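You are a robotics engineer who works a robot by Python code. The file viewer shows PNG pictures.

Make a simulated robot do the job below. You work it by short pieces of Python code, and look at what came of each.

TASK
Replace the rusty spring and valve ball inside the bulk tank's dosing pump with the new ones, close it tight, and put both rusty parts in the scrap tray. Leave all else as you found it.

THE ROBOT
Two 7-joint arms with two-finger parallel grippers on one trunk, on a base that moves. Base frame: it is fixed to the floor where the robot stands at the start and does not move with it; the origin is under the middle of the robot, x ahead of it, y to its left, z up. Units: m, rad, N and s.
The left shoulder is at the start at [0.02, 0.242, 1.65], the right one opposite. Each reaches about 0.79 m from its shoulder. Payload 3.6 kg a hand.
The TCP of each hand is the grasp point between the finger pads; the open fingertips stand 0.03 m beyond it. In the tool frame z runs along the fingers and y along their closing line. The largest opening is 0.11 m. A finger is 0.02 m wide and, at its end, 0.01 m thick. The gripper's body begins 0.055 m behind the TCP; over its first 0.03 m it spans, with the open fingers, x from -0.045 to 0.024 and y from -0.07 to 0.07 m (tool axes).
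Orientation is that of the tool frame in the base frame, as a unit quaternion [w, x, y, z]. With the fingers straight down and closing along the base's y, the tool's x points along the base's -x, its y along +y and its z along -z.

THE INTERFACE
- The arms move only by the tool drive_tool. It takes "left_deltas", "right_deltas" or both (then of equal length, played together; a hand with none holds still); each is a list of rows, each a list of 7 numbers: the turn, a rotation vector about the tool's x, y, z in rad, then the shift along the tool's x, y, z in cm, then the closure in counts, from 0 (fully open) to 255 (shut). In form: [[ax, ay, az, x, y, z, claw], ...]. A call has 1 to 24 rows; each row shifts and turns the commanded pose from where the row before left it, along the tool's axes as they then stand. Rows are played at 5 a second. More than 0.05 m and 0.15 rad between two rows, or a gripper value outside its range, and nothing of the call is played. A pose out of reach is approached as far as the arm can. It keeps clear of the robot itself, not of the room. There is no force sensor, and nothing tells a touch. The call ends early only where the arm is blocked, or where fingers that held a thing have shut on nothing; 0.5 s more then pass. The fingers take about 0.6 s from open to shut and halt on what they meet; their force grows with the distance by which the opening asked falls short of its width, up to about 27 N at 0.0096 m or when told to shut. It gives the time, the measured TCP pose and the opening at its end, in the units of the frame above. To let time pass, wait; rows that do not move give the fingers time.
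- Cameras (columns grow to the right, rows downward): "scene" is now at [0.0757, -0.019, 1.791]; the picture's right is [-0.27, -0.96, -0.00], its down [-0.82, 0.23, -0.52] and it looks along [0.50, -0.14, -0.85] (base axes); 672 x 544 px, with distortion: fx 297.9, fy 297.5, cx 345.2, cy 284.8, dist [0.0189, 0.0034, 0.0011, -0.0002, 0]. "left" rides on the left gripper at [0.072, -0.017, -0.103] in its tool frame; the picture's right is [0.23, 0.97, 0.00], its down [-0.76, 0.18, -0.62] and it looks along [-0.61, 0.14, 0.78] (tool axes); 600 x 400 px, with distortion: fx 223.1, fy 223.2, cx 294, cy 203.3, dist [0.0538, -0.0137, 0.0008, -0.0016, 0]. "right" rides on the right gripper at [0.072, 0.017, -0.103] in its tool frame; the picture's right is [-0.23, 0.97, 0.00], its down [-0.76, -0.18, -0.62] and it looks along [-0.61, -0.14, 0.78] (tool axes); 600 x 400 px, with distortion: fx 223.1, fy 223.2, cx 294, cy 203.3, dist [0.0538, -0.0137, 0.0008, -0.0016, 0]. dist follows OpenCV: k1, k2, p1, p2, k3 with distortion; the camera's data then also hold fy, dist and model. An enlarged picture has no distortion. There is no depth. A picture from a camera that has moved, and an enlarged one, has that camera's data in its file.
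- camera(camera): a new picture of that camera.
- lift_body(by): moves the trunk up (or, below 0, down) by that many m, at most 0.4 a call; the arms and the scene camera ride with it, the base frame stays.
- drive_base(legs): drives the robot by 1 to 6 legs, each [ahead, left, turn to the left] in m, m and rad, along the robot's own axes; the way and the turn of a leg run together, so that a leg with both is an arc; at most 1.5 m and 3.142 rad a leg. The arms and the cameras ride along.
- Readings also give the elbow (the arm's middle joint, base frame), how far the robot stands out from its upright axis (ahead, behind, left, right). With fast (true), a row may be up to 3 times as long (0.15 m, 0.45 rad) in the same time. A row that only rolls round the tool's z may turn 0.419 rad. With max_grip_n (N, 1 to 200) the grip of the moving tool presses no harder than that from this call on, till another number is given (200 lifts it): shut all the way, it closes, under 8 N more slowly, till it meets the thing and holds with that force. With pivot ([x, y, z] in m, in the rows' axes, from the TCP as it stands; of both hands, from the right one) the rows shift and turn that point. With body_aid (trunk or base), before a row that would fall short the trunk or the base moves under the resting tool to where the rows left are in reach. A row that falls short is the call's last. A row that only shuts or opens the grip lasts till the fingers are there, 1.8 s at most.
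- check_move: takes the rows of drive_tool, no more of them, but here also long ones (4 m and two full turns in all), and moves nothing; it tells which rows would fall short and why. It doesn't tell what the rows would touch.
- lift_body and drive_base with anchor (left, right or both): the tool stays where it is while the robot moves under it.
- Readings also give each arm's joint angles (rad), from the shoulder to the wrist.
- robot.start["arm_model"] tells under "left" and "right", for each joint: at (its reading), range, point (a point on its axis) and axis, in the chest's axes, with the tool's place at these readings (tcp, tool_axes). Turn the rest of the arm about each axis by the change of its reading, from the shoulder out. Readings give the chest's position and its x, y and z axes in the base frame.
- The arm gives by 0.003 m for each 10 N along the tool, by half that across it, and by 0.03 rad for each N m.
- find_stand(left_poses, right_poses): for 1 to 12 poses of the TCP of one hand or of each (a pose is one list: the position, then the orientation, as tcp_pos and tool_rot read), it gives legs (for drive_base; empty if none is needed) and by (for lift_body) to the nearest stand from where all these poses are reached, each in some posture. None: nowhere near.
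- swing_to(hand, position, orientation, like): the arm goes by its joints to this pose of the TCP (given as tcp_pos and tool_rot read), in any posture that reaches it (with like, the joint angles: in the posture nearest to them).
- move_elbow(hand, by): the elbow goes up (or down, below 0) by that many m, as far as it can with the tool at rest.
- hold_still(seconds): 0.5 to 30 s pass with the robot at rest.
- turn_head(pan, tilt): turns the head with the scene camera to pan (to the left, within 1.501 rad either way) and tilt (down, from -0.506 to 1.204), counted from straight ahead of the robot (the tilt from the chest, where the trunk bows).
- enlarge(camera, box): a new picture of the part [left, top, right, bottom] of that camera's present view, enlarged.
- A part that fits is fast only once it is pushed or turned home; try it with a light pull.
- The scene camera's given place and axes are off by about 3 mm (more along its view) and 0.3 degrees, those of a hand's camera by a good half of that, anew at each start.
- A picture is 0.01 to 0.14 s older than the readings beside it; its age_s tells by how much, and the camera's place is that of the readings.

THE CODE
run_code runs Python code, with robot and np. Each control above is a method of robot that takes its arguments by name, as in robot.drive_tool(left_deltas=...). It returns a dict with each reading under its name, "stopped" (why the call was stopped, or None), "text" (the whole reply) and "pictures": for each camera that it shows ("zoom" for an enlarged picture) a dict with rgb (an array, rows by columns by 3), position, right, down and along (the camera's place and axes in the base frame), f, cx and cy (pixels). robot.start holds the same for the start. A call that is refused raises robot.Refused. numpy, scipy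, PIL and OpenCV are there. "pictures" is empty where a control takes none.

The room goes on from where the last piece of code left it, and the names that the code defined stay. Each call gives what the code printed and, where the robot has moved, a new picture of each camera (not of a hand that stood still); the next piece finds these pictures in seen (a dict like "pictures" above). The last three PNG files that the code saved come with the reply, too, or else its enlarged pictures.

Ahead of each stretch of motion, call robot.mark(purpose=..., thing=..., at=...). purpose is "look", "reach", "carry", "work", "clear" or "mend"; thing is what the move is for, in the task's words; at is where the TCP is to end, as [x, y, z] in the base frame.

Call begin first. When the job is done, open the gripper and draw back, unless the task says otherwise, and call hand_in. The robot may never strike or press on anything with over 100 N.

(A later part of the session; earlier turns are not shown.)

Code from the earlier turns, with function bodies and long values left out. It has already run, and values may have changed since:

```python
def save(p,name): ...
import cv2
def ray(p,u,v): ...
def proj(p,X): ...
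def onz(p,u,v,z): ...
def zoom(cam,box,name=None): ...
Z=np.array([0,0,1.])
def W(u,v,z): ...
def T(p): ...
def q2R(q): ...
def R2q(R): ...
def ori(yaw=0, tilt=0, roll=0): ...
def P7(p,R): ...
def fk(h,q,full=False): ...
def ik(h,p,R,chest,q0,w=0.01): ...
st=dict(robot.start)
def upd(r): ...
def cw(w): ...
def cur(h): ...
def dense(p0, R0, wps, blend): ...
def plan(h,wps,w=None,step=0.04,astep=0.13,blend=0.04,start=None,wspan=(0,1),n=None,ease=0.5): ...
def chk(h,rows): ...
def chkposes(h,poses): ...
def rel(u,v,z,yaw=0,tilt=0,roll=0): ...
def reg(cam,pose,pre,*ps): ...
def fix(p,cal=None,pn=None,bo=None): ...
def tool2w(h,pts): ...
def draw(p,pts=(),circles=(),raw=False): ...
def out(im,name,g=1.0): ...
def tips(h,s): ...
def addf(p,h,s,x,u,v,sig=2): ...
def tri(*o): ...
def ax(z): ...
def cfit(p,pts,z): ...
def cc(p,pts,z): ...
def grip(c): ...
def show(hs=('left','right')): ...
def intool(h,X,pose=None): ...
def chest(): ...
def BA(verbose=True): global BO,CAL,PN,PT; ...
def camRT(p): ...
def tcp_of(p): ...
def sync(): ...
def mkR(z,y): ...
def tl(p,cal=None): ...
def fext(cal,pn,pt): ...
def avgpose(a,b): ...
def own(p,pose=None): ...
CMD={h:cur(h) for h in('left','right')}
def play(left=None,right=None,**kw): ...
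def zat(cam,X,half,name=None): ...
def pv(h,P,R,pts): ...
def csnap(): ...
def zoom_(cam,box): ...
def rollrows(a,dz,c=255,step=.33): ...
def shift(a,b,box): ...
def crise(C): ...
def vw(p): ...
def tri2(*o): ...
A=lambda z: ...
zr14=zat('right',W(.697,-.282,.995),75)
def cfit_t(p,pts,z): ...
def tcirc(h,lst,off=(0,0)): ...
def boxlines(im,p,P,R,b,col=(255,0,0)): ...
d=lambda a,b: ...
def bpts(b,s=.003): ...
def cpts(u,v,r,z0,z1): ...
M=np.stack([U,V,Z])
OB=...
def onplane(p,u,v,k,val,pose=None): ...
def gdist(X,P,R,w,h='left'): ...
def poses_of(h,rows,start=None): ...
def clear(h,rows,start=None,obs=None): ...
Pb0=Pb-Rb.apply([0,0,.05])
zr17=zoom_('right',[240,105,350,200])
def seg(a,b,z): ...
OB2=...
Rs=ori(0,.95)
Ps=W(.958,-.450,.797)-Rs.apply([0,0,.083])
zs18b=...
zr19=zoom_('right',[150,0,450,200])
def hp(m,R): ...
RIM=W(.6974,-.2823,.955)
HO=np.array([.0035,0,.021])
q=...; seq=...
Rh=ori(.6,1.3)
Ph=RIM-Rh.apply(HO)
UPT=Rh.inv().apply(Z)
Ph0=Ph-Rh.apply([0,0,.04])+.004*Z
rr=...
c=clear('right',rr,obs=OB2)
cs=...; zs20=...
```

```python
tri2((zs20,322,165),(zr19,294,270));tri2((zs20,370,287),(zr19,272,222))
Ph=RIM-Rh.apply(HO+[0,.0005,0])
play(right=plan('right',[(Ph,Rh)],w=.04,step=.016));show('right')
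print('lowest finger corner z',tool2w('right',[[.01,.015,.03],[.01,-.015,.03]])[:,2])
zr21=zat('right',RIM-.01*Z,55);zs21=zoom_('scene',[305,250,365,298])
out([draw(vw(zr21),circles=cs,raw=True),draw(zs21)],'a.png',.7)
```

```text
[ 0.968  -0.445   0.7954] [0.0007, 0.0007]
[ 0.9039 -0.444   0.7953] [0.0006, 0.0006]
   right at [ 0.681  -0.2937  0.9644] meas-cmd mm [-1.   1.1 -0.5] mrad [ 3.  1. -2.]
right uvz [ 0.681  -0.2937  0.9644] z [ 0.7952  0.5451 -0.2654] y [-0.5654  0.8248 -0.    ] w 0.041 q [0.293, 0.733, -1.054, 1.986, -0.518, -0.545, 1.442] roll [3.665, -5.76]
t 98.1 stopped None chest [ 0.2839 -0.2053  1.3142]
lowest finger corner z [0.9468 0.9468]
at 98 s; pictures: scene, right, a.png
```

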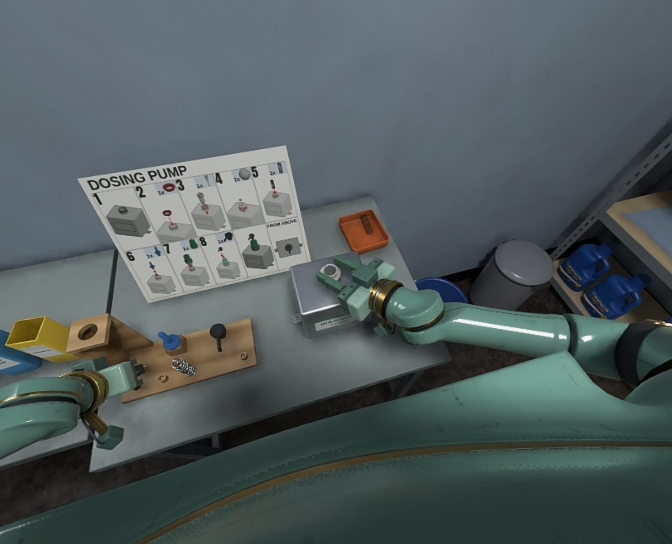

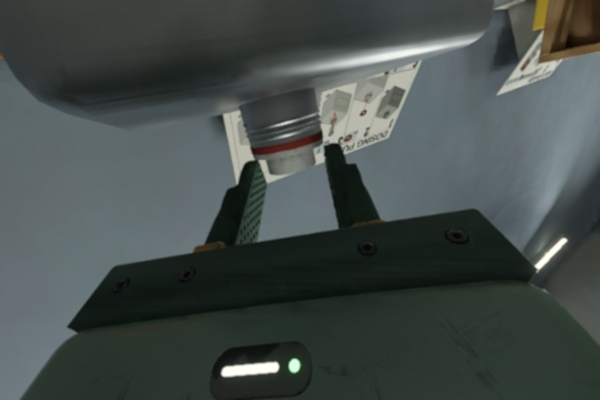

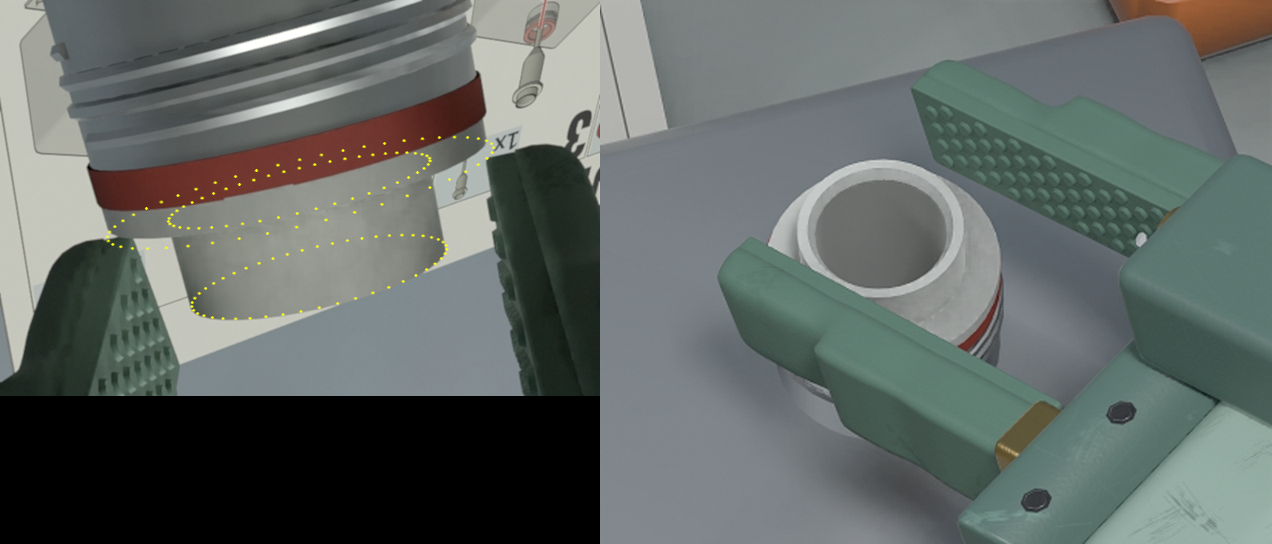

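```python
P,R=cur('right')
play(right=plan('right',[(P+W(.0005,.0003,-.001),R)],w=.036)+grip(255),max_grip_n=200);show('right')
G_h=cur('right');G_hc=CMD['right'];zr22=zoom_('right',[225,60,365,190]);zs22=zoom_('scene',[305,250,365,298])
robot.mark(purpose='carry',thing='pump housing with the rusty valve ball',at=list(W(.877,-.44,.85)))
def relrows(h,d,**k):
    P,R=CMD[h];return plan(h,[(P+d,R)],start=(P,R),**k)
play(right=relrows('right',.07*Z,step=.015));show('right')
zr23=zoom_('right',[225,60,365,190]);zs23=zoom_('scene',[295,225,385,298])
out([draw(zr22),draw(zr23)],'a.png',.7);out([draw(zs22),draw(zs23)],'b.png',.7)
```

```text
right at [ 0.6812 -0.2936  0.964 ] meas-cmd mm [-1.2  0.9  0.1] mrad [ 4.  1. -2.]
right uvz [ 0.6812 -0.2936  0.964 ] z [ 0.7953  0.5452 -0.2649] y [-0.5654  0.8248  0.0001] w 0.0284 q [0.291, 0.731, -1.052, 1.984, -0.522, -0.541, 1.443] roll [3.665, -5.76]
t 98.7 stopped None chest [ 0.2838 -0.2052  1.3143]
   right at [ 0.683  -0.2947  1.0312] meas-cmd mm [ 0.5 -0.2 -2.7] mrad [ 2.  2. -2.]
right uvz [ 0.683  -0.2947  1.0312] z [ 0.7951  0.545  -0.266 ] y [-0.5655  0.8247 -0.0006] w 0.0284 q [0.442, 0.824, -1.112, 2.192, -0.216, -0.737, 1.368] roll [3.316, -5.585]
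t 100.4 stopped None chest [ 0.284  -0.2053  1.3139]
at 100 s; pictures: scene, right, a.png, b.png
```

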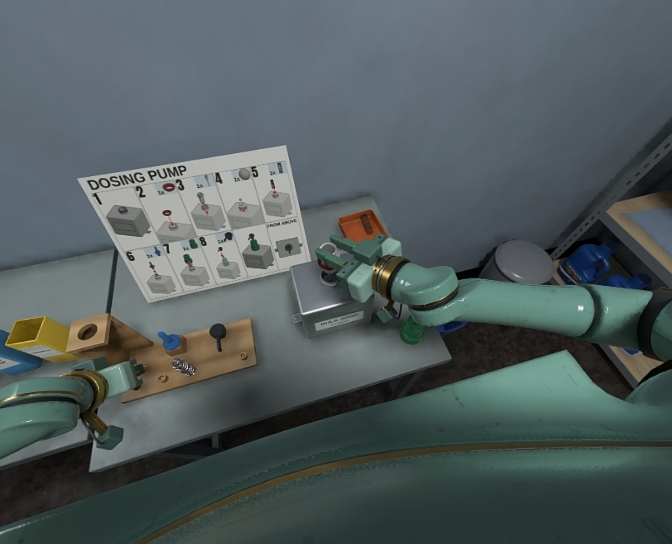

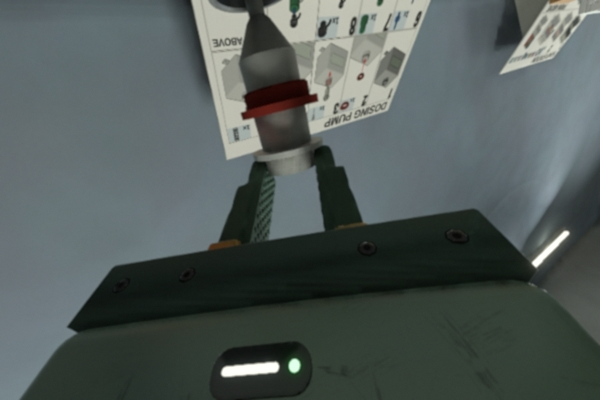

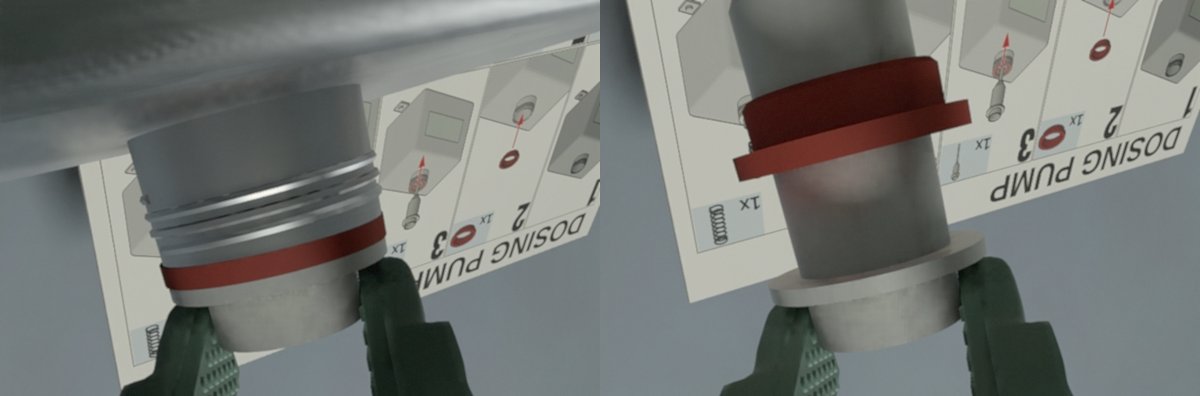

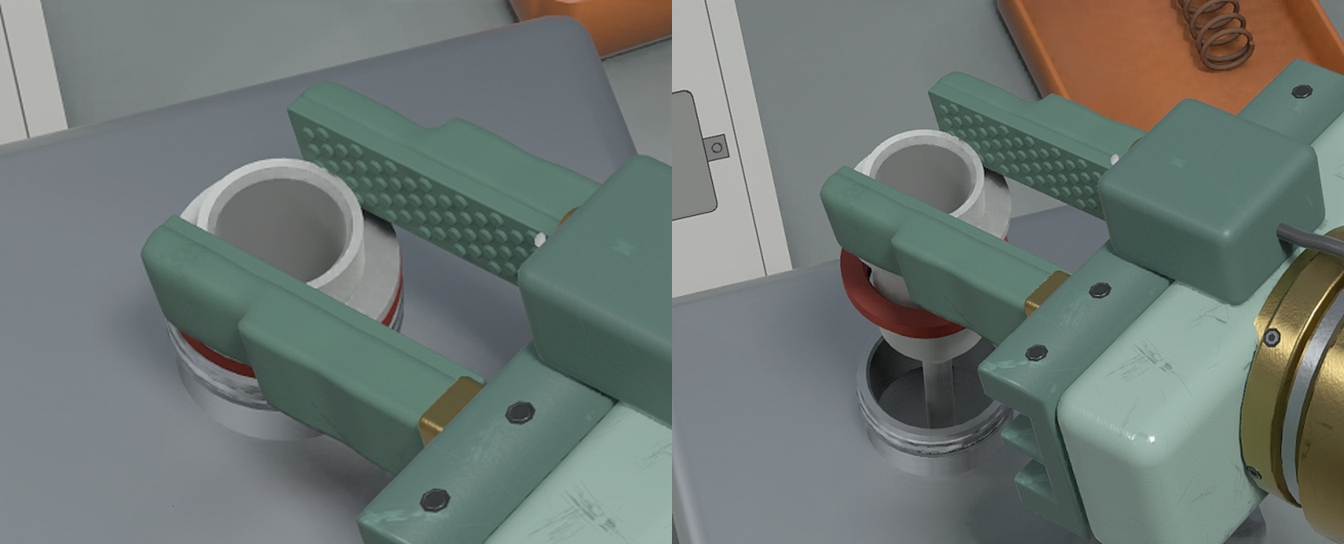

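```python
a=zoom_('right',[190,0,370,120]);b=zoom_('right',[232,68,328,132]);c=zoom_('scene',[308,248,358,292])
out([draw(a),draw(b)],'a.png',.6);out(draw(c),'b.png',.6)
print(robot.camera(camera='right')['text'])
```

```text
taken
at 100 s; pictures: a.png, b.png
```

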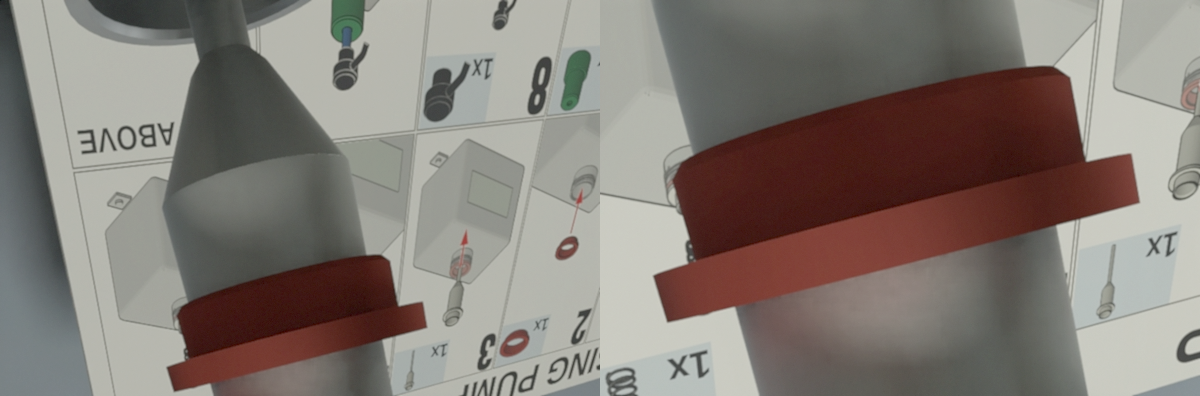

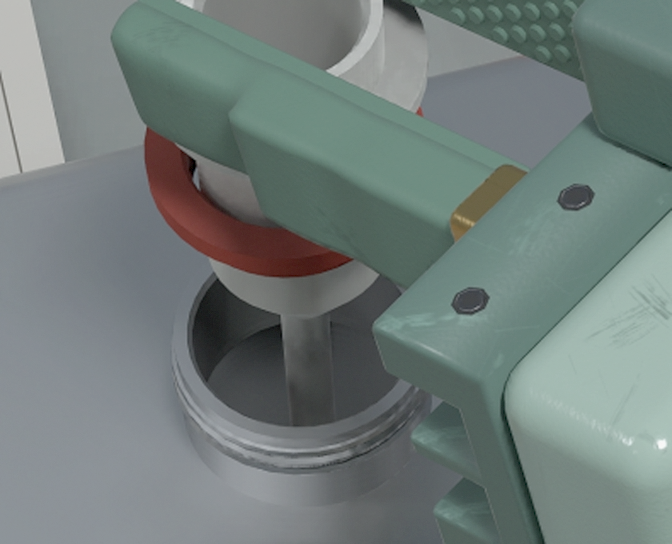

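```python
AH=Rh.apply([0,0,1]);AH[2]=0;AH/=np.linalg.norm(AH);YH=Rh.apply([0,1,0])
def side(p,a,b,name=''):
    q=vw(p);n=RIM-q['position'];n[2]=0;n/=np.linalg.norm(n);X=[]
    for uv in(a,b):
        o,d=ray(q,*uv);X.append(o+d*((RIM-o)@n)/(d@n))
    c=(X[0]+X[1])/2;print(name,'y mm',round(1000*(c-RIM)@YH,2),'z',round(X[0][2],4),round(X[1][2],4),'dia',round(1000*np.linalg.norm(X[0]-X[1]),1))
side(zr22,(167,289),(386,236),'gasket top seated');side(zr22,(160,266),(381,212),'gasket underside');side(zr22,(174,301),(386,252),'flange top');side(zr22,(219,340),(359,312),'rim top');side(zr22,(127,139),(360,84),'neck base')
side(b,(67,322),(539,202),'gasket top now');side(b,(53,275),(531,154),'underside');side(b,(74,172),(470,77),'skirt end');side(b,(92,148),(425,66),'barrel');side(b,(137,307),(458,228),'barrel')
side(a,(162,205),(347,158),'barrel end');side(a,(198,62),(249,45),'cone end');side(zr23,(174,301),(386,252),'flange top')
nk,rn=cfit(c,[(189,345),(300,426),(222,404),(370,405),(203,296)],.937);print('neck inner',T(nk),rn)
```

```text
gasket top seated y mm -0.26 z 0.9422 0.9421 dia 44.1
gasket underside y mm -0.36 z 0.9376 0.9375 dia 43.9
flange top y mm -0.19 z 0.9448 0.9451 dia 42.9
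rim top y mm -0.61 z 0.9545 0.9555 dia 28.9
neck base y mm 0.1 z 0.9146 0.915 dia 43.3
gasket top now y mm -1.4 z 0.9892 0.9888 dia 44.0
underside y mm -1.41 z 0.9851 0.9848 dia 44.0
skirt end y mm -1.29 z 0.9775 0.9778 dia 35.5
barrel y mm -2.07 z 0.976 0.9761 dia 29.8
barrel y mm -1.9 z 0.9894 0.9893 dia 29.9
barrel end y mm -2.08 z 0.9627 0.9627 dia 29.6
cone end y mm -2.21 z 0.9464 0.946 dia 7.9
flange top y mm -2.08 z 1.0118 1.012 dia 42.6
neck inner [ 0.6969 -0.2812  0.937 ] 0.01824135462578372
at 100 s; pictures: none, as the robot has not moved
```

```python
robot.mark(purpose='mend',thing='gasket on the pump housing',at=list(G_h[0]+.016*Z))
play(right=relrows('right',-.036*Z+.0003*YH,step=.012));show('right')
a=zat('right',RIM,55);c=zoom_('scene',[308,248,358,292])
out([draw(a),draw(c)],'a.png',.6)
```

```text
right at [ 0.6816 -0.2923  0.9962] meas-cmd mm [-0.7  1.9 -1.7] mrad [ 3.  2. -3.]
right uvz [ 0.6816 -0.2923  0.9962] z [ 0.7954  0.5445 -0.2662] y [-0.5648  0.8252  0.0003] w 0.0284 q [0.361, 0.78, -1.087, 2.094, -0.361, -0.644, 1.396] roll [3.491, -5.585]
t 101.6 stopped None chest [ 0.284  -0.2053  1.3139]
at 102 s; pictures: scene, right, a.png
```

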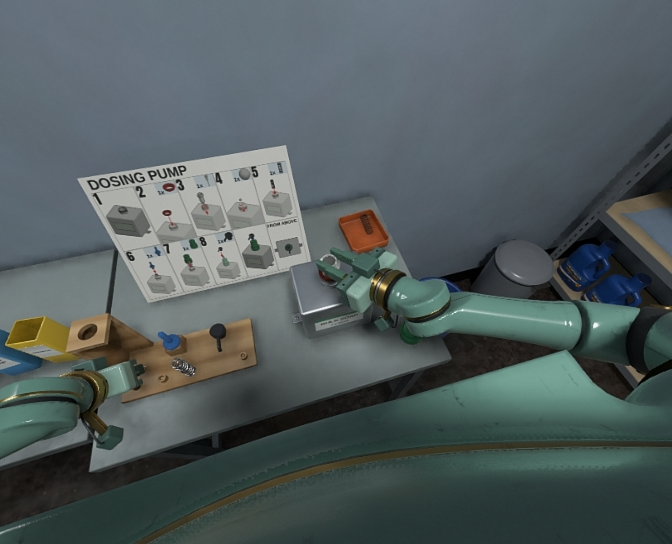

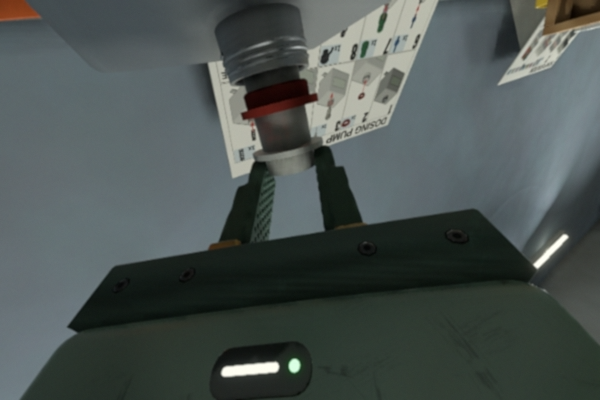

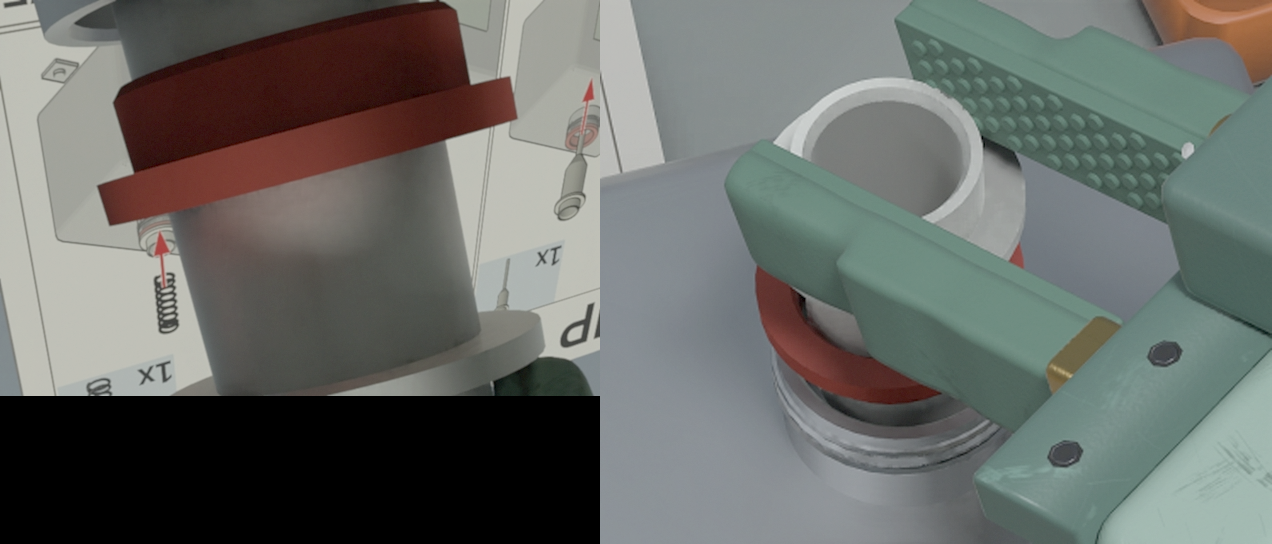

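```python
a2=zoom_('right',[195,28,339,124]);out(draw(a2),'a.png',.6)
def redmask(p):
    im=np.asarray(p['rgb']).astype(float);return (im[...,0]>1.5*im[...,1])&(im[...,0]>1.5*im[...,2])
g=cfit(c,[(156,285),(172,337),(215,378),(265,399),(320,400)],.950);print('gasket underside outer',T(g[0]),g[1])
n2=cfit(zs18b,[(168,285),(200,366),(260,412),(325,425),(400,408),(455,365),(484,295)],.9375);print('seated underside',T(n2[0]),n2[1])
out([draw(c,circles=[(W(*T(n2[0])[:2],.950),n2[1]),(W(*T(n2[0])[:2],.9375),n2[1])]),draw(zs18b,circles=[n2])],'b.png',.6)
```

```text
gasket underside outer [ 0.6994 -0.2833  0.95  ] 0.024313260267682296
seated underside [ 0.6977 -0.2823  0.9375] 0.022182623807057492
at 102 s; pictures: a.png, b.png
```

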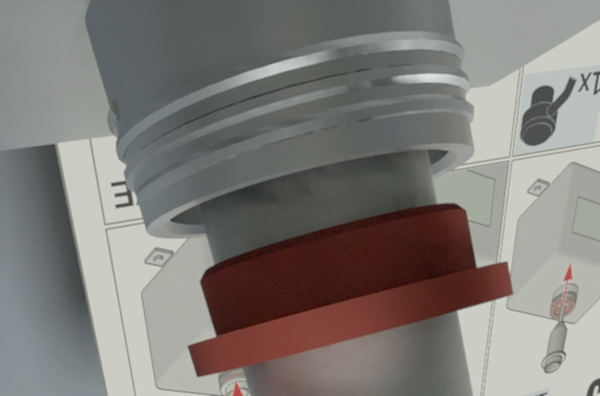

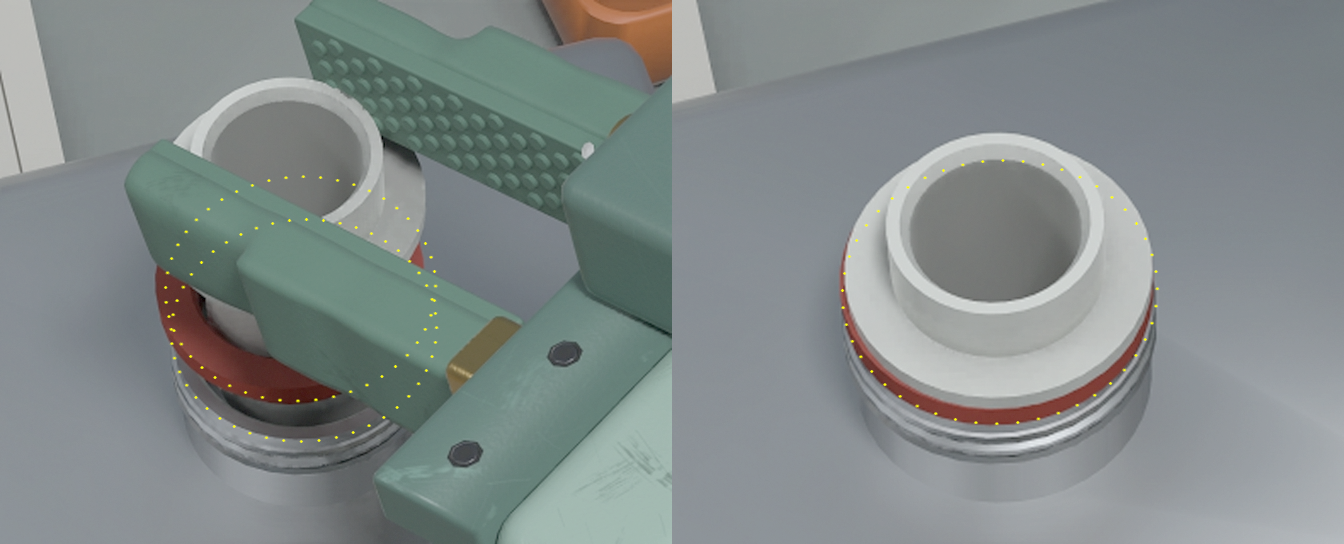

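```python
side(a2,(147,228),(472,150),'neck top');side(a2,(201,277),(467,210),'skirt');side(a2,(188,346),(507,263),'gasket');side(a2,(203,215),(432,165),'barrel')
P,R=CMD['right'];d=W(-.0002,-.0013,0)
play(right=plan('right',[(P+d-.003*Z,R),(P+d-.017*Z,R)],start=(P,R),step=.004,blend=.001));show('right')
a3=zoom_('right',[205,60,349,156]);c3=zoom_('scene',[308,248,358,292])
out([draw(a3),draw(c3,circles=[n2])],'a.png',.6)
```

```text
neck top y mm 0.01 z 0.9358 0.9361 dia 42.7
skirt y mm 1.51 z 0.9427 0.9425 dia 35.7
gasket y mm 1.4 z 0.9503 0.9498 dia 43.9
barrel y mm 1.02 z 0.9359 0.9366 dia 29.9
   right at [ 0.6822 -0.2942  0.9797] meas-cmd mm [ 0.2  1.3 -1.2] mrad [ 3.  2. -4.]
right uvz [ 0.6822 -0.2942  0.9797] z [ 0.7963  0.5433 -0.266 ] y [-0.5635  0.8261  0.0003] w 0.0284 q [0.323, 0.763, -1.066, 2.042, -0.438, -0.588, 1.414] roll [3.665, -5.76]
t 103.0 stopped None chest [ 0.2839 -0.2053  1.3139]
at 103 s; pictures: scene, right, a.png
```

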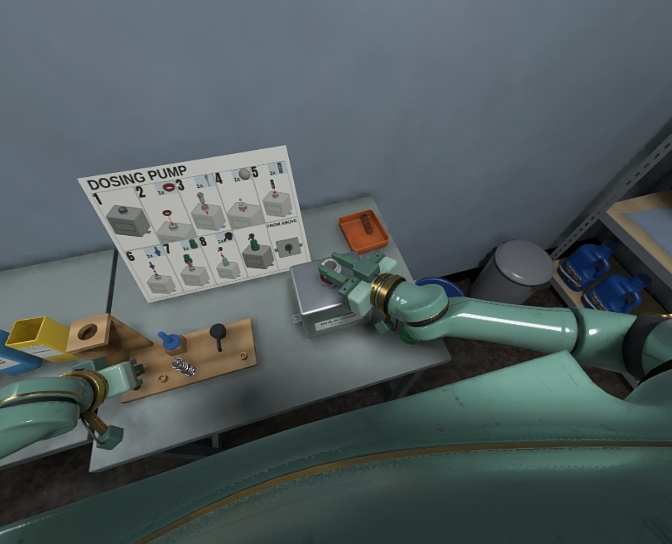

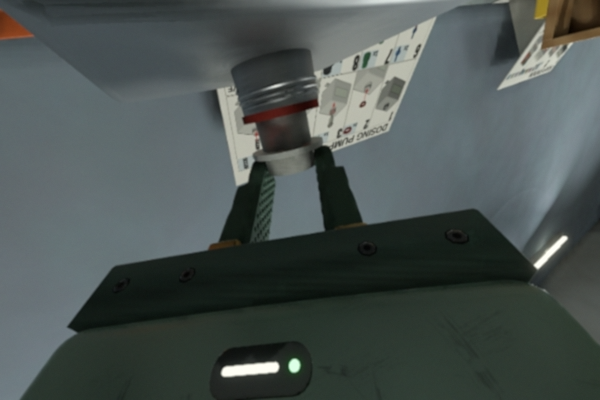

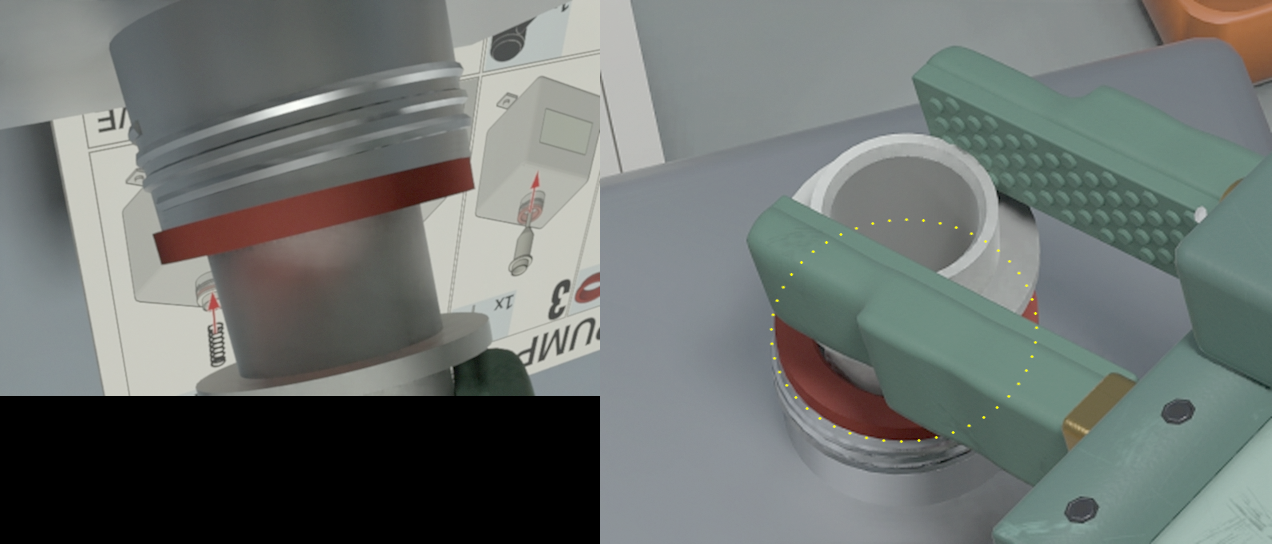

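```python
side(a3,(162,265),(474,187),'gasket top');side(a3,(161,229),(466,155),'neck');side(a3,(209,256),(422,205),'barrel')
zr_=.955+cur('right')[0][2]-G_h[0][2]
g=cfit(c3,[(211,205),(398,205),(304,133),(365,266)],zr_);print('rim now',T(g[0]),g[1])
g=cfit(zs18b,[(214,222),(433,222),(324,133),(324,314)],.955);print('rim seated',T(g[0]),g[1])
g=cfit(c3,[(176,325),(207,385),(260,420),(305,426),(438,305)],.9417);print('gasket top outer',T(g[0]),g[1])
cz=zoom_('scene',[319,263,343,283]);out(draw(cz),'a.png',.6)
```

```text
gasket top y mm -0.65 z 0.9401 0.9399 dia 44.0
neck y mm -0.2 z 0.9357 0.9357 dia 42.4
barrel y mm -1.04 z 0.9404 0.9405 dia 30.0
rim now [ 0.6983 -0.284   0.9707] 0.014927756433841049
rim seated [ 0.6971 -0.2823  0.955 ] 0.015035278304687143
gasket top outer [ 0.6974 -0.2831  0.9417] 0.021751589598140213
at 103 s; pictures: a.png
```

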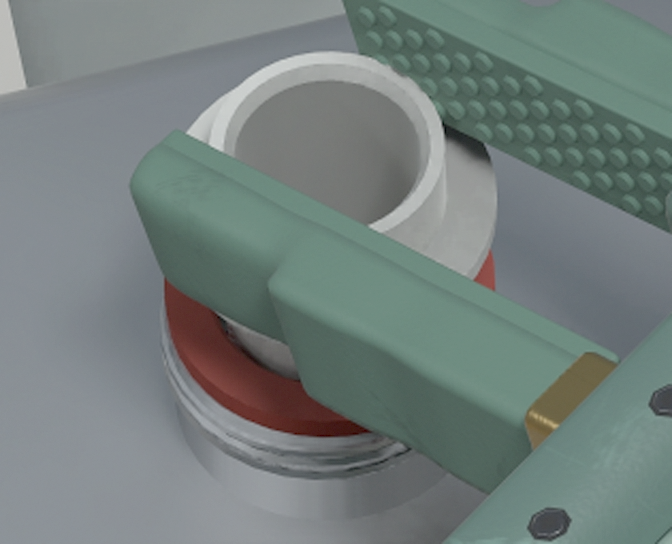

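```python
yb0=-.00104+(RIM-cur('right')[0])@YH
def gask(name=None):
    p=zat('right',RIM-.016*Z,70);m=redmask(p).astype(np.uint8);n,lab,stt,_=cv2.connectedComponentsWithStats(m);k=1+stt[1:,4].argmax();vv,uu=np.nonzero(lab==k)
    q=vw(p);D=np.outer((uu-q['cx'])/q['f'],q['right'])+np.outer((vv-q['cy'])/q['f'],q['down'])+q['along'];nn=RIM-q['position'];nn[2]=0;nn/=np.linalg.norm(nn)
    X=q['position']+D*(((RIM-q['position'])@nn)/(D@nn))[:,None];y=(X-RIM)@YH;e=(y<y.min()+.0006)|(y>y.max()-.0006)
    yg=(y.min()+y.max())/2;yb=yb0+(cur('right')[0]-RIM)@YH
    print('lift mm',round(1000*(cur('right')[0][2]-G_h[0][2]),1),'gasket z',round(X[e,2].mean(),4),'y',round(1000*yg,2),'dia',round(1000*np.ptp(y),1),'barrel y',round(1000*yb,2),'ahead',round(1000*(cur('right')[0]-G_h[0])@AH,2))
    return p,X[e,2].mean(),yg,yb
g0=gask()
play(right=relrows('right',.008*Z+.0017*YH+.0002*AH,step=.004))
g1=gask();out([draw(g0[0]),draw(g1[0])],'a.png',.6);out(draw(zoom_('scene',[315,258,349,286])),'b.png',.6)
```

```text
lift mm 15.7 gasket z 0.938 y -0.66 dia 43.6 barrel y -1.04 ahead 0.45
   right at [ 0.681  -0.2941  0.9877] meas-cmd mm [-0.3 -0.  -1.2] mrad [ 3.  1. -4.]
lift mm 23.7 gasket z 0.9386 y -1.04 dia 43.9 barrel y -0.2 ahead -0.48
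at 104 s; pictures: scene, right, a.png, b.png
```

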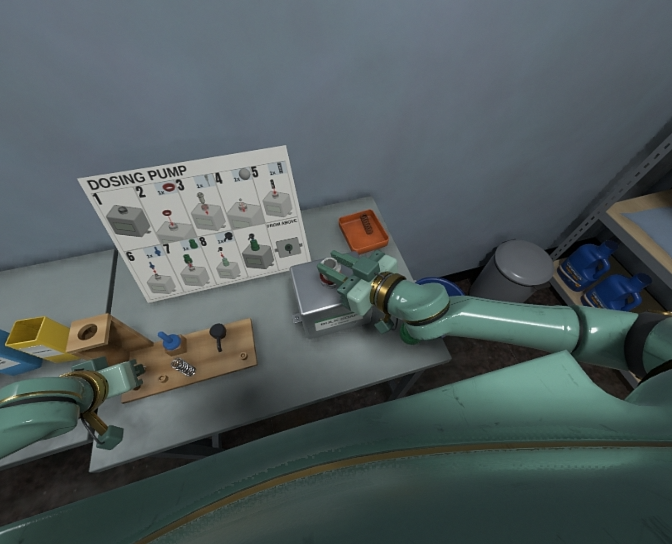

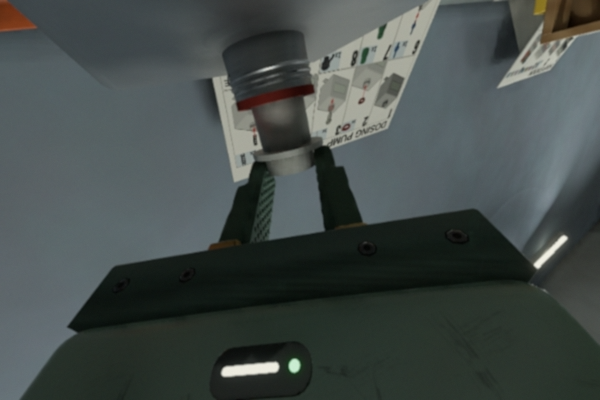

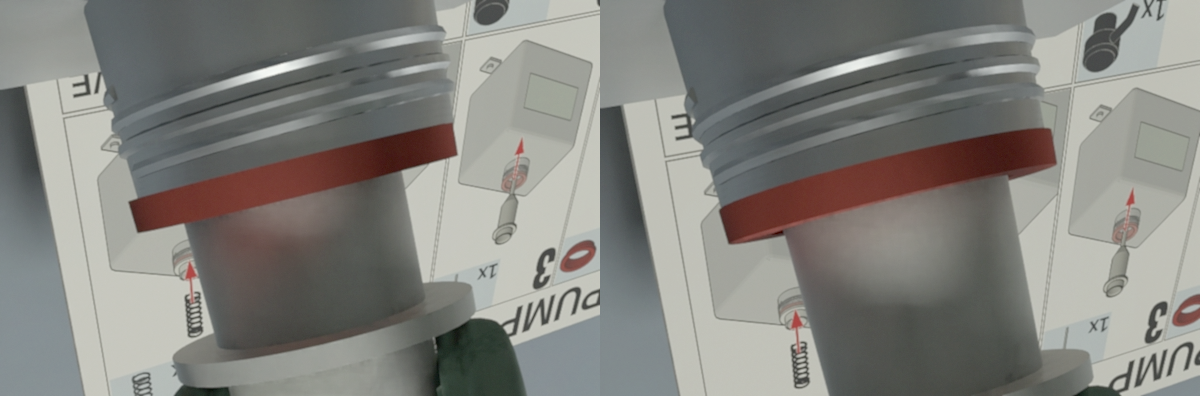

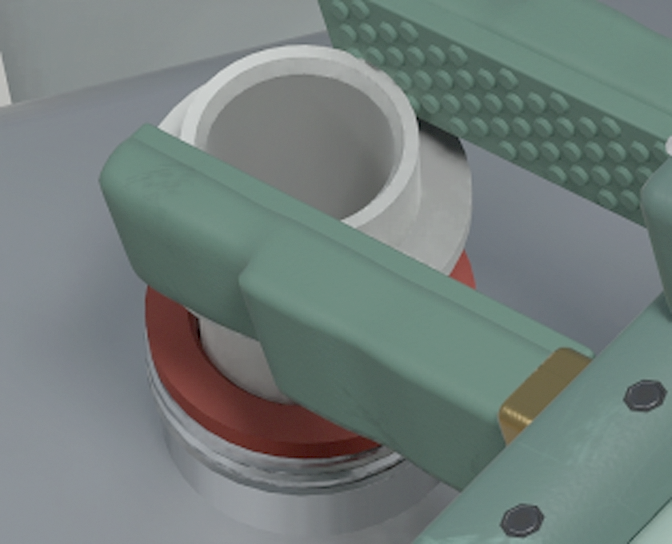

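```python
robot.mark(purpose='carry',thing='pump housing with the rusty valve ball',at=list(W(.877,-.44,.85)))
play(right=relrows('right',.012*Z-.0002*YH+.0006*AH,step=.005))
g2=gask();g3=g2
if g2[1]<.9402:
    play(right=relrows('right',.02*Z+(g2[2]-g2[3]+.0002)*YH,step=.006));g3=gask()
out([draw(g2[0]),draw(g3[0])],'a.png',.6);out(draw(zoom_('scene',[308,248,358,292])),'b.png',.6)
```

```text
right at [ 0.6807 -0.2923  0.9989] meas-cmd mm [-1.2  1.6 -2. ] mrad [ 3.  2. -1.]
lift mm 34.9 gasket z 0.9497 y 0.81 dia 43.7 barrel y 1.42 ahead 0.3
at 105 s; pictures: scene, right, a.png, b.png
```

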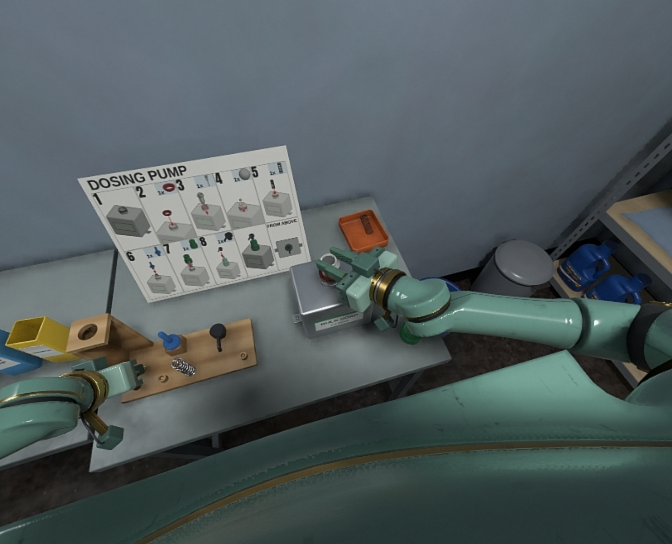

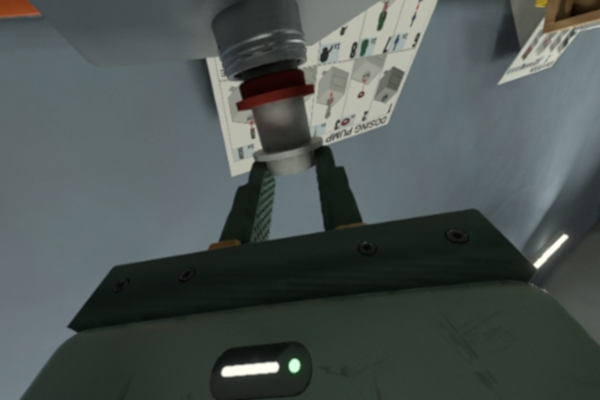

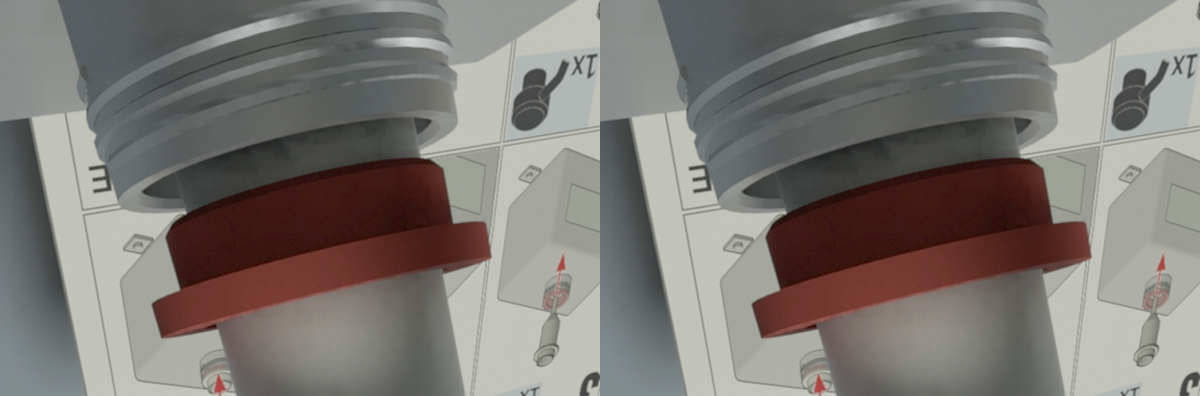

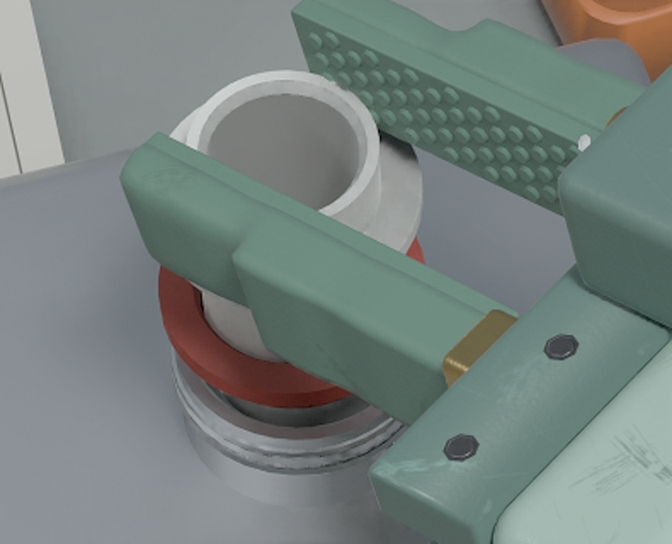

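```python
def gpts(P,R,w,h):
    s=-1 if h=='left' else 1
    bs=[([(-.025,.025),(-.057,.057),(-.105,-.052)],.008),([(-.045,0),(-.02,.02),(-.09,-.055)],.008),([(-.01,.01),(w/2,w/2+.011),(0,.03)],.003),([(-.01,.01),(-w/2-.011,-w/2),(0,.03)],.003),([(-.011,.011),(w/2,w/2+.0155),(-.055,.003)],.004),([(-.011,.011),(-w/2-.0155,-w/2),(-.055,.003)],.004),([(.03,.102),(s*.017-.02,s*.017+.02),(-.135,-.09)],.01)]
    return P+R.apply(np.concatenate([bpts(b,k) for b,k in bs]))
GK=W(.6974,-.2824,.9392)
OB3=dict(tank=np.r_[OB2['tank'],bpts([(.633,.762),(-.204,-.202),(.78,.917)],.006)@M],right=gpts(G_h[0]+.023*Z,G_h[1],.029,'right'),
  flange=np.concatenate([cpts(.6974,-.2824,r_,.9645,.968) for r_ in(.0215,.018)])@M,thread=cpts(.6974,-.2824,.023,.92,.931)@M,card=bpts([(.85,.86),(-.285,.15),(.78,1.1)],.01)@M,head=OB['head'])
for yaw in(-.5,-.8,-1.1,-1.5):
  for tilt in(1.0,1.2,1.35):
    R=ori(yaw,tilt);z0=.024;x0=.01-(.0055-(.03-z0)*np.cos(tilt))/np.sin(tilt);P=GK-R.apply([x0,0,z0])
    q=np.array(st['left_joint angles'])
    for P_,R_,_ in poses_of('left',plan('left',[(W(.58,0,1.0),ori(-.3,.9)),(P,R)]))[2::6]+[(P,R,0)]: q,e=ik('left',P_,R_,chest(),q)
    print(yaw,tilt,round(x0,4),q.round(2),round(e,4),{k:round(1000*gdist(v,P,R,.052)) for k,v in OB3.items()})
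```

```text
-0.5 1.0 0.0073 [ 0.77  0.26 -1.52  1.79  0.17 -1.31  1.6 ] 0.0 {'tank': 17, 'right': 0, 'flange': 5, 'thread': 5, 'card': 122, 'head': 223}
-0.5 1.2 0.0064 [ 0.69  0.28 -1.55  1.75 -0.21 -1.18  1.73] 0.0 {'tank': 17, 'right': 0, 'flange': 8, 'thread': 5, 'card': 125, 'head': 211}
-0.5 1.35 0.0057 [ 0.63  0.28 -1.56  1.68 -0.51 -1.11  1.88] 0.0 {'tank': 17, 'right': 0, 'flange': 9, 'thread': 5, 'card': 127, 'head': 199}
-0.8 1.0 0.0073 [ 0.87  0.37 -1.56  1.8   0.24 -0.91  1.28] 0.0 {'tank': 17, 'right': 0, 'flange': 5, 'thread': 5, 'card': 116, 'head': 190}
-0.8 1.2 0.0064 [ 0.75  0.4  -1.53  1.76 -0.22 -0.72  1.46] 0.0 {'tank': 17, 'right': 3, 'flange': 8, 'thread': 5, 'card': 118, 'head': 174}
-0.8 1.35 0.0057 [ 0.66  0.4  -1.49  1.69 -0.66 -0.61  1.72] 0.0 {'tank': 17, 'right': 7, 'flange': 10, 'thread': 5, 'card': 120, 'head': 163}
-1.1 1.0 0.0073 [ 1.06  0.43 -1.71  1.72  0.43 -0.48  0.93] 0.0 {'tank': 17, 'right': 0, 'flange': 5, 'thread': 4, 'card': 113, 'head': 159}
-1.1 1.2 0.0064 [ 0.89  0.46 -1.6   1.67 -0.12 -0.26  1.17] 0.0 {'tank': 17, 'right': 7, 'flange': 7, 'thread': 4, 'card': 114, 'head': 134}
-1.1 1.35 0.0057 [ 0.65  0.45 -1.35  1.6  -0.58 -0.05  1.31] 0.0 {'tank': 17, 'right': 13, 'flange': 9, 'thread': 4, 'card': 115, 'head': 121}
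-1.5 1.0 0.0073 [ 1.46  0.27 -2.2   1.49  0.38  0.21  0.83] 0.0 {'tank': 17, 'right': 4, 'flange': 5, 'thread': 4, 'card': 99, 'head': 141}
-1.5 1.2 0.0064 [ 1.18  0.39 -1.89  1.41 -0.06  0.37  0.93] 0.0 {'tank': 17, 'right': 10, 'flange': 7, 'thread': 4, 'card': 100, 'head': 111}
-1.5 1.35 0.0057 [ 0.94  0.4  -1.59  1.31 -0.38  0.55  0.94] 0.0 {'tank': 17, 'right': 14, 'flange': 9, 'thread': 4, 'card': 101, 'head': 96}
at 105 s; pictures: none, as the robot has not moved
```

```python
tilt=1.42;Rg=ori(-.85,tilt);z0=.024;x0=.01-(.0052-(.03-z0)*np.cos(tilt))/np.sin(tilt);Pg=GK-Rg.apply([x0,0,z0])
print(x0,{k:round(1000*gdist(v,Pg,Rg,.054)) for k,v in OB3.items()})
Pg0=Pg-Rg.apply([0,0,.04])
rl=plan('left',[(Pb0+W(-.045,-.01,.11),ori(0,.7)),(W(.60,-.10,1.0),ori(-.6,1.2)),(Pg0,Rg)],w=.056,wspan=(.3,1),blend=.05)
c1=clear('left',rl);c2=clear('left',rl,obs=OB3);print(c1,c2,len(rl))
t=robot.check_move(left_deltas=rl)['text'];print(t)
if t.startswith('every') and min(c1.values())>12 and min(c2.values())>12:
    robot.mark(purpose='mend',thing='gasket on the pump housing',at=list(Pg))
    play(left=rl,right=relrows('right',-.0125*Z-.0002*YH-.0003*AH,step=.004));show()
    g4=gask();zl24=zat('left',GK+.01*Z,70)
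    out([draw(g4[0]),draw(vw(zl24),circles=[(GK+.002*Z,.022),(GK-.002*Z,.022)],raw=True)],'a.png',.6)
```

```text
0.005652010806989674 {'tank': 14, 'right': 12, 'flange': 11, 'thread': 6, 'card': 119, 'head': 150}
{'plate': 23, 'side': 22, 'back': 64, 'big': 31, 'cupL': 41, 'spring': 53, 'pist': 44, 'head': 130} {'tank': 23, 'right': 17, 'flange': 21, 'thread': 23, 'card': 144, 'head': 130} 17
every row is in reach
   left at [ 0.6555 -0.2339  0.9523] meas-cmd mm [-2.5 -2.9  1.8] mrad [ 0. -2. -3.]
   right at [ 0.6807 -0.2929  0.9867] meas-cmd mm [-1.   1.2 -1.7] mrad [ 3.  1. -3.]
left uvz [ 0.6555 -0.2339  0.9523] z [ 0.6499 -0.7451 -0.1498] y [0.7538 0.6571 0.0024] w 0.0557 q [0.524, 0.518, -1.391, 1.778, -0.951, -0.473, 1.817] roll [5.76, -4.014]
right uvz [ 0.6807 -0.2929  0.9867] z [ 0.7957  0.5446 -0.2651] y [-0.5648  0.8252 -0.0001] w 0.0284 q [0.349, 0.771, -1.093, 2.063, -0.417, -0.62, 1.426] roll [3.491, -5.76]
t 109.1 stopped None chest [ 0.2839 -0.2052  1.3141]
lift mm 22.7 gasket z 0.9388 y 0.56 dia 43.8 barrel y 0.88 ahead -0.08
at 109 s; pictures: scene, right, left, a.png
```

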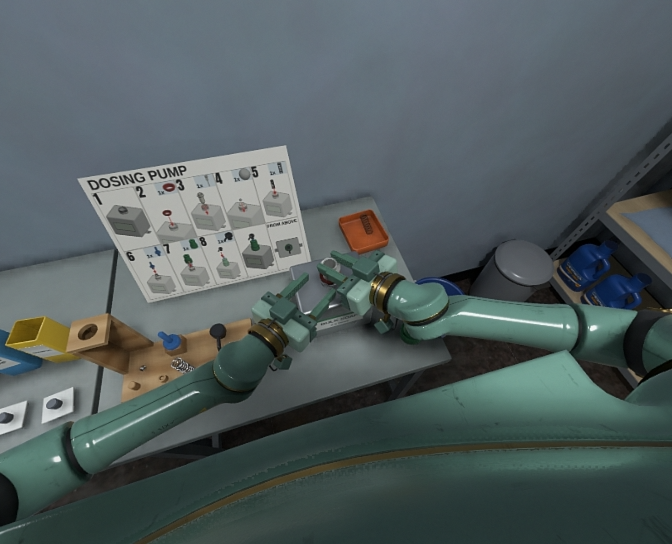

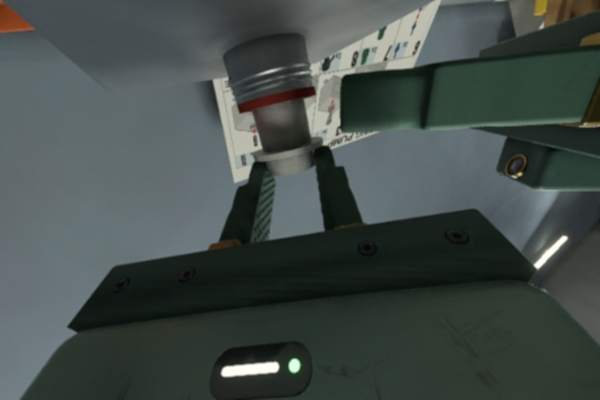

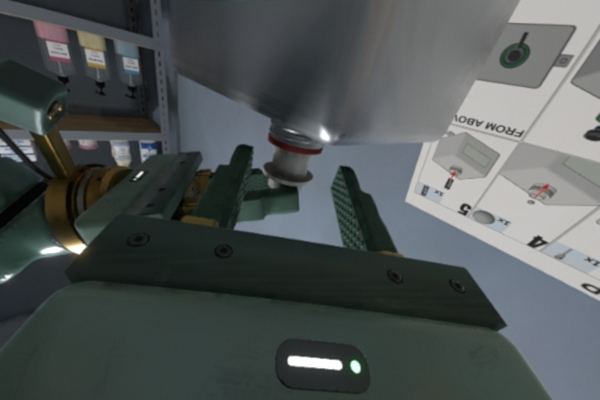

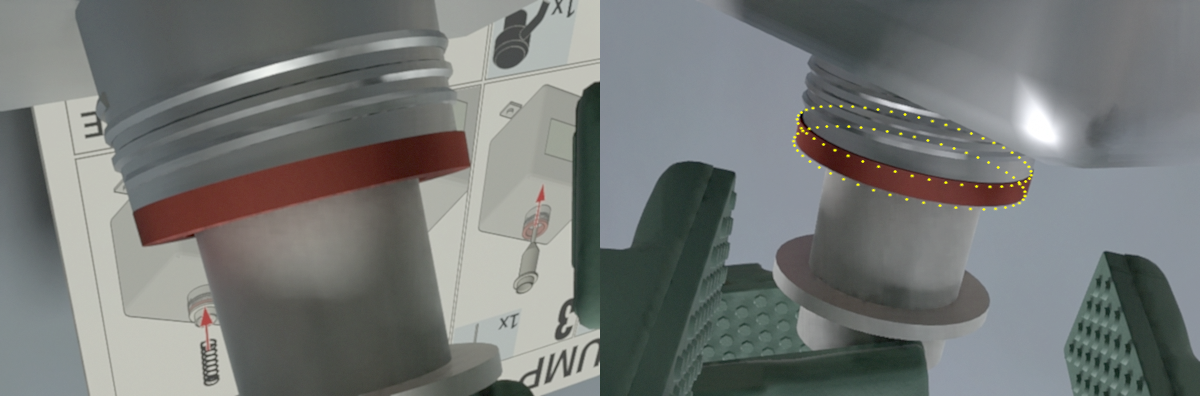

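```python
rl=plan('left',[(Pg-.0005*Z,Rg)],w=.053,step=.016);t=robot.check_move(left_deltas=rl)['text'];print(t)
if t.startswith('every'):
    play(left=rl);show('left');print('lowest corner',tool2w('left',[[.01,.022,.03],[.01,-.022,.03]])[:,2],'gasket in tool',intool('left',GK))
    zl25=zat('left',GK+.005*Z,70);zr25=zat('right',GK+.005*Z,80)
    out([draw(zr25),draw(vw(zl25),circles=[(GK+.002*Z,.022),(GK-.002*Z,.022)],raw=True)],'a.png',.6)
```

```text
every row is in reach
   left at [ 0.6833 -0.2659  0.9477] meas-cmd mm [-1.6 -3.7  1.7] mrad [ 2. -5.  2.]
left uvz [ 0.6833 -0.2659  0.9477] z [ 0.6566 -0.7393 -0.1496] y [0.748  0.6637 0.0033] w 0.0526 q [0.562, 0.396, -1.375, 1.637, -0.932, -0.443, 1.799] roll [5.934, -4.014]
t 110.3 stopped None chest [ 0.284  -0.2055  1.3141]
lowest corner [0.9334 0.9333] gasket in tool [ 0.0052 -0.0005  0.0227]
at 110 s; pictures: scene, left, a.png
```

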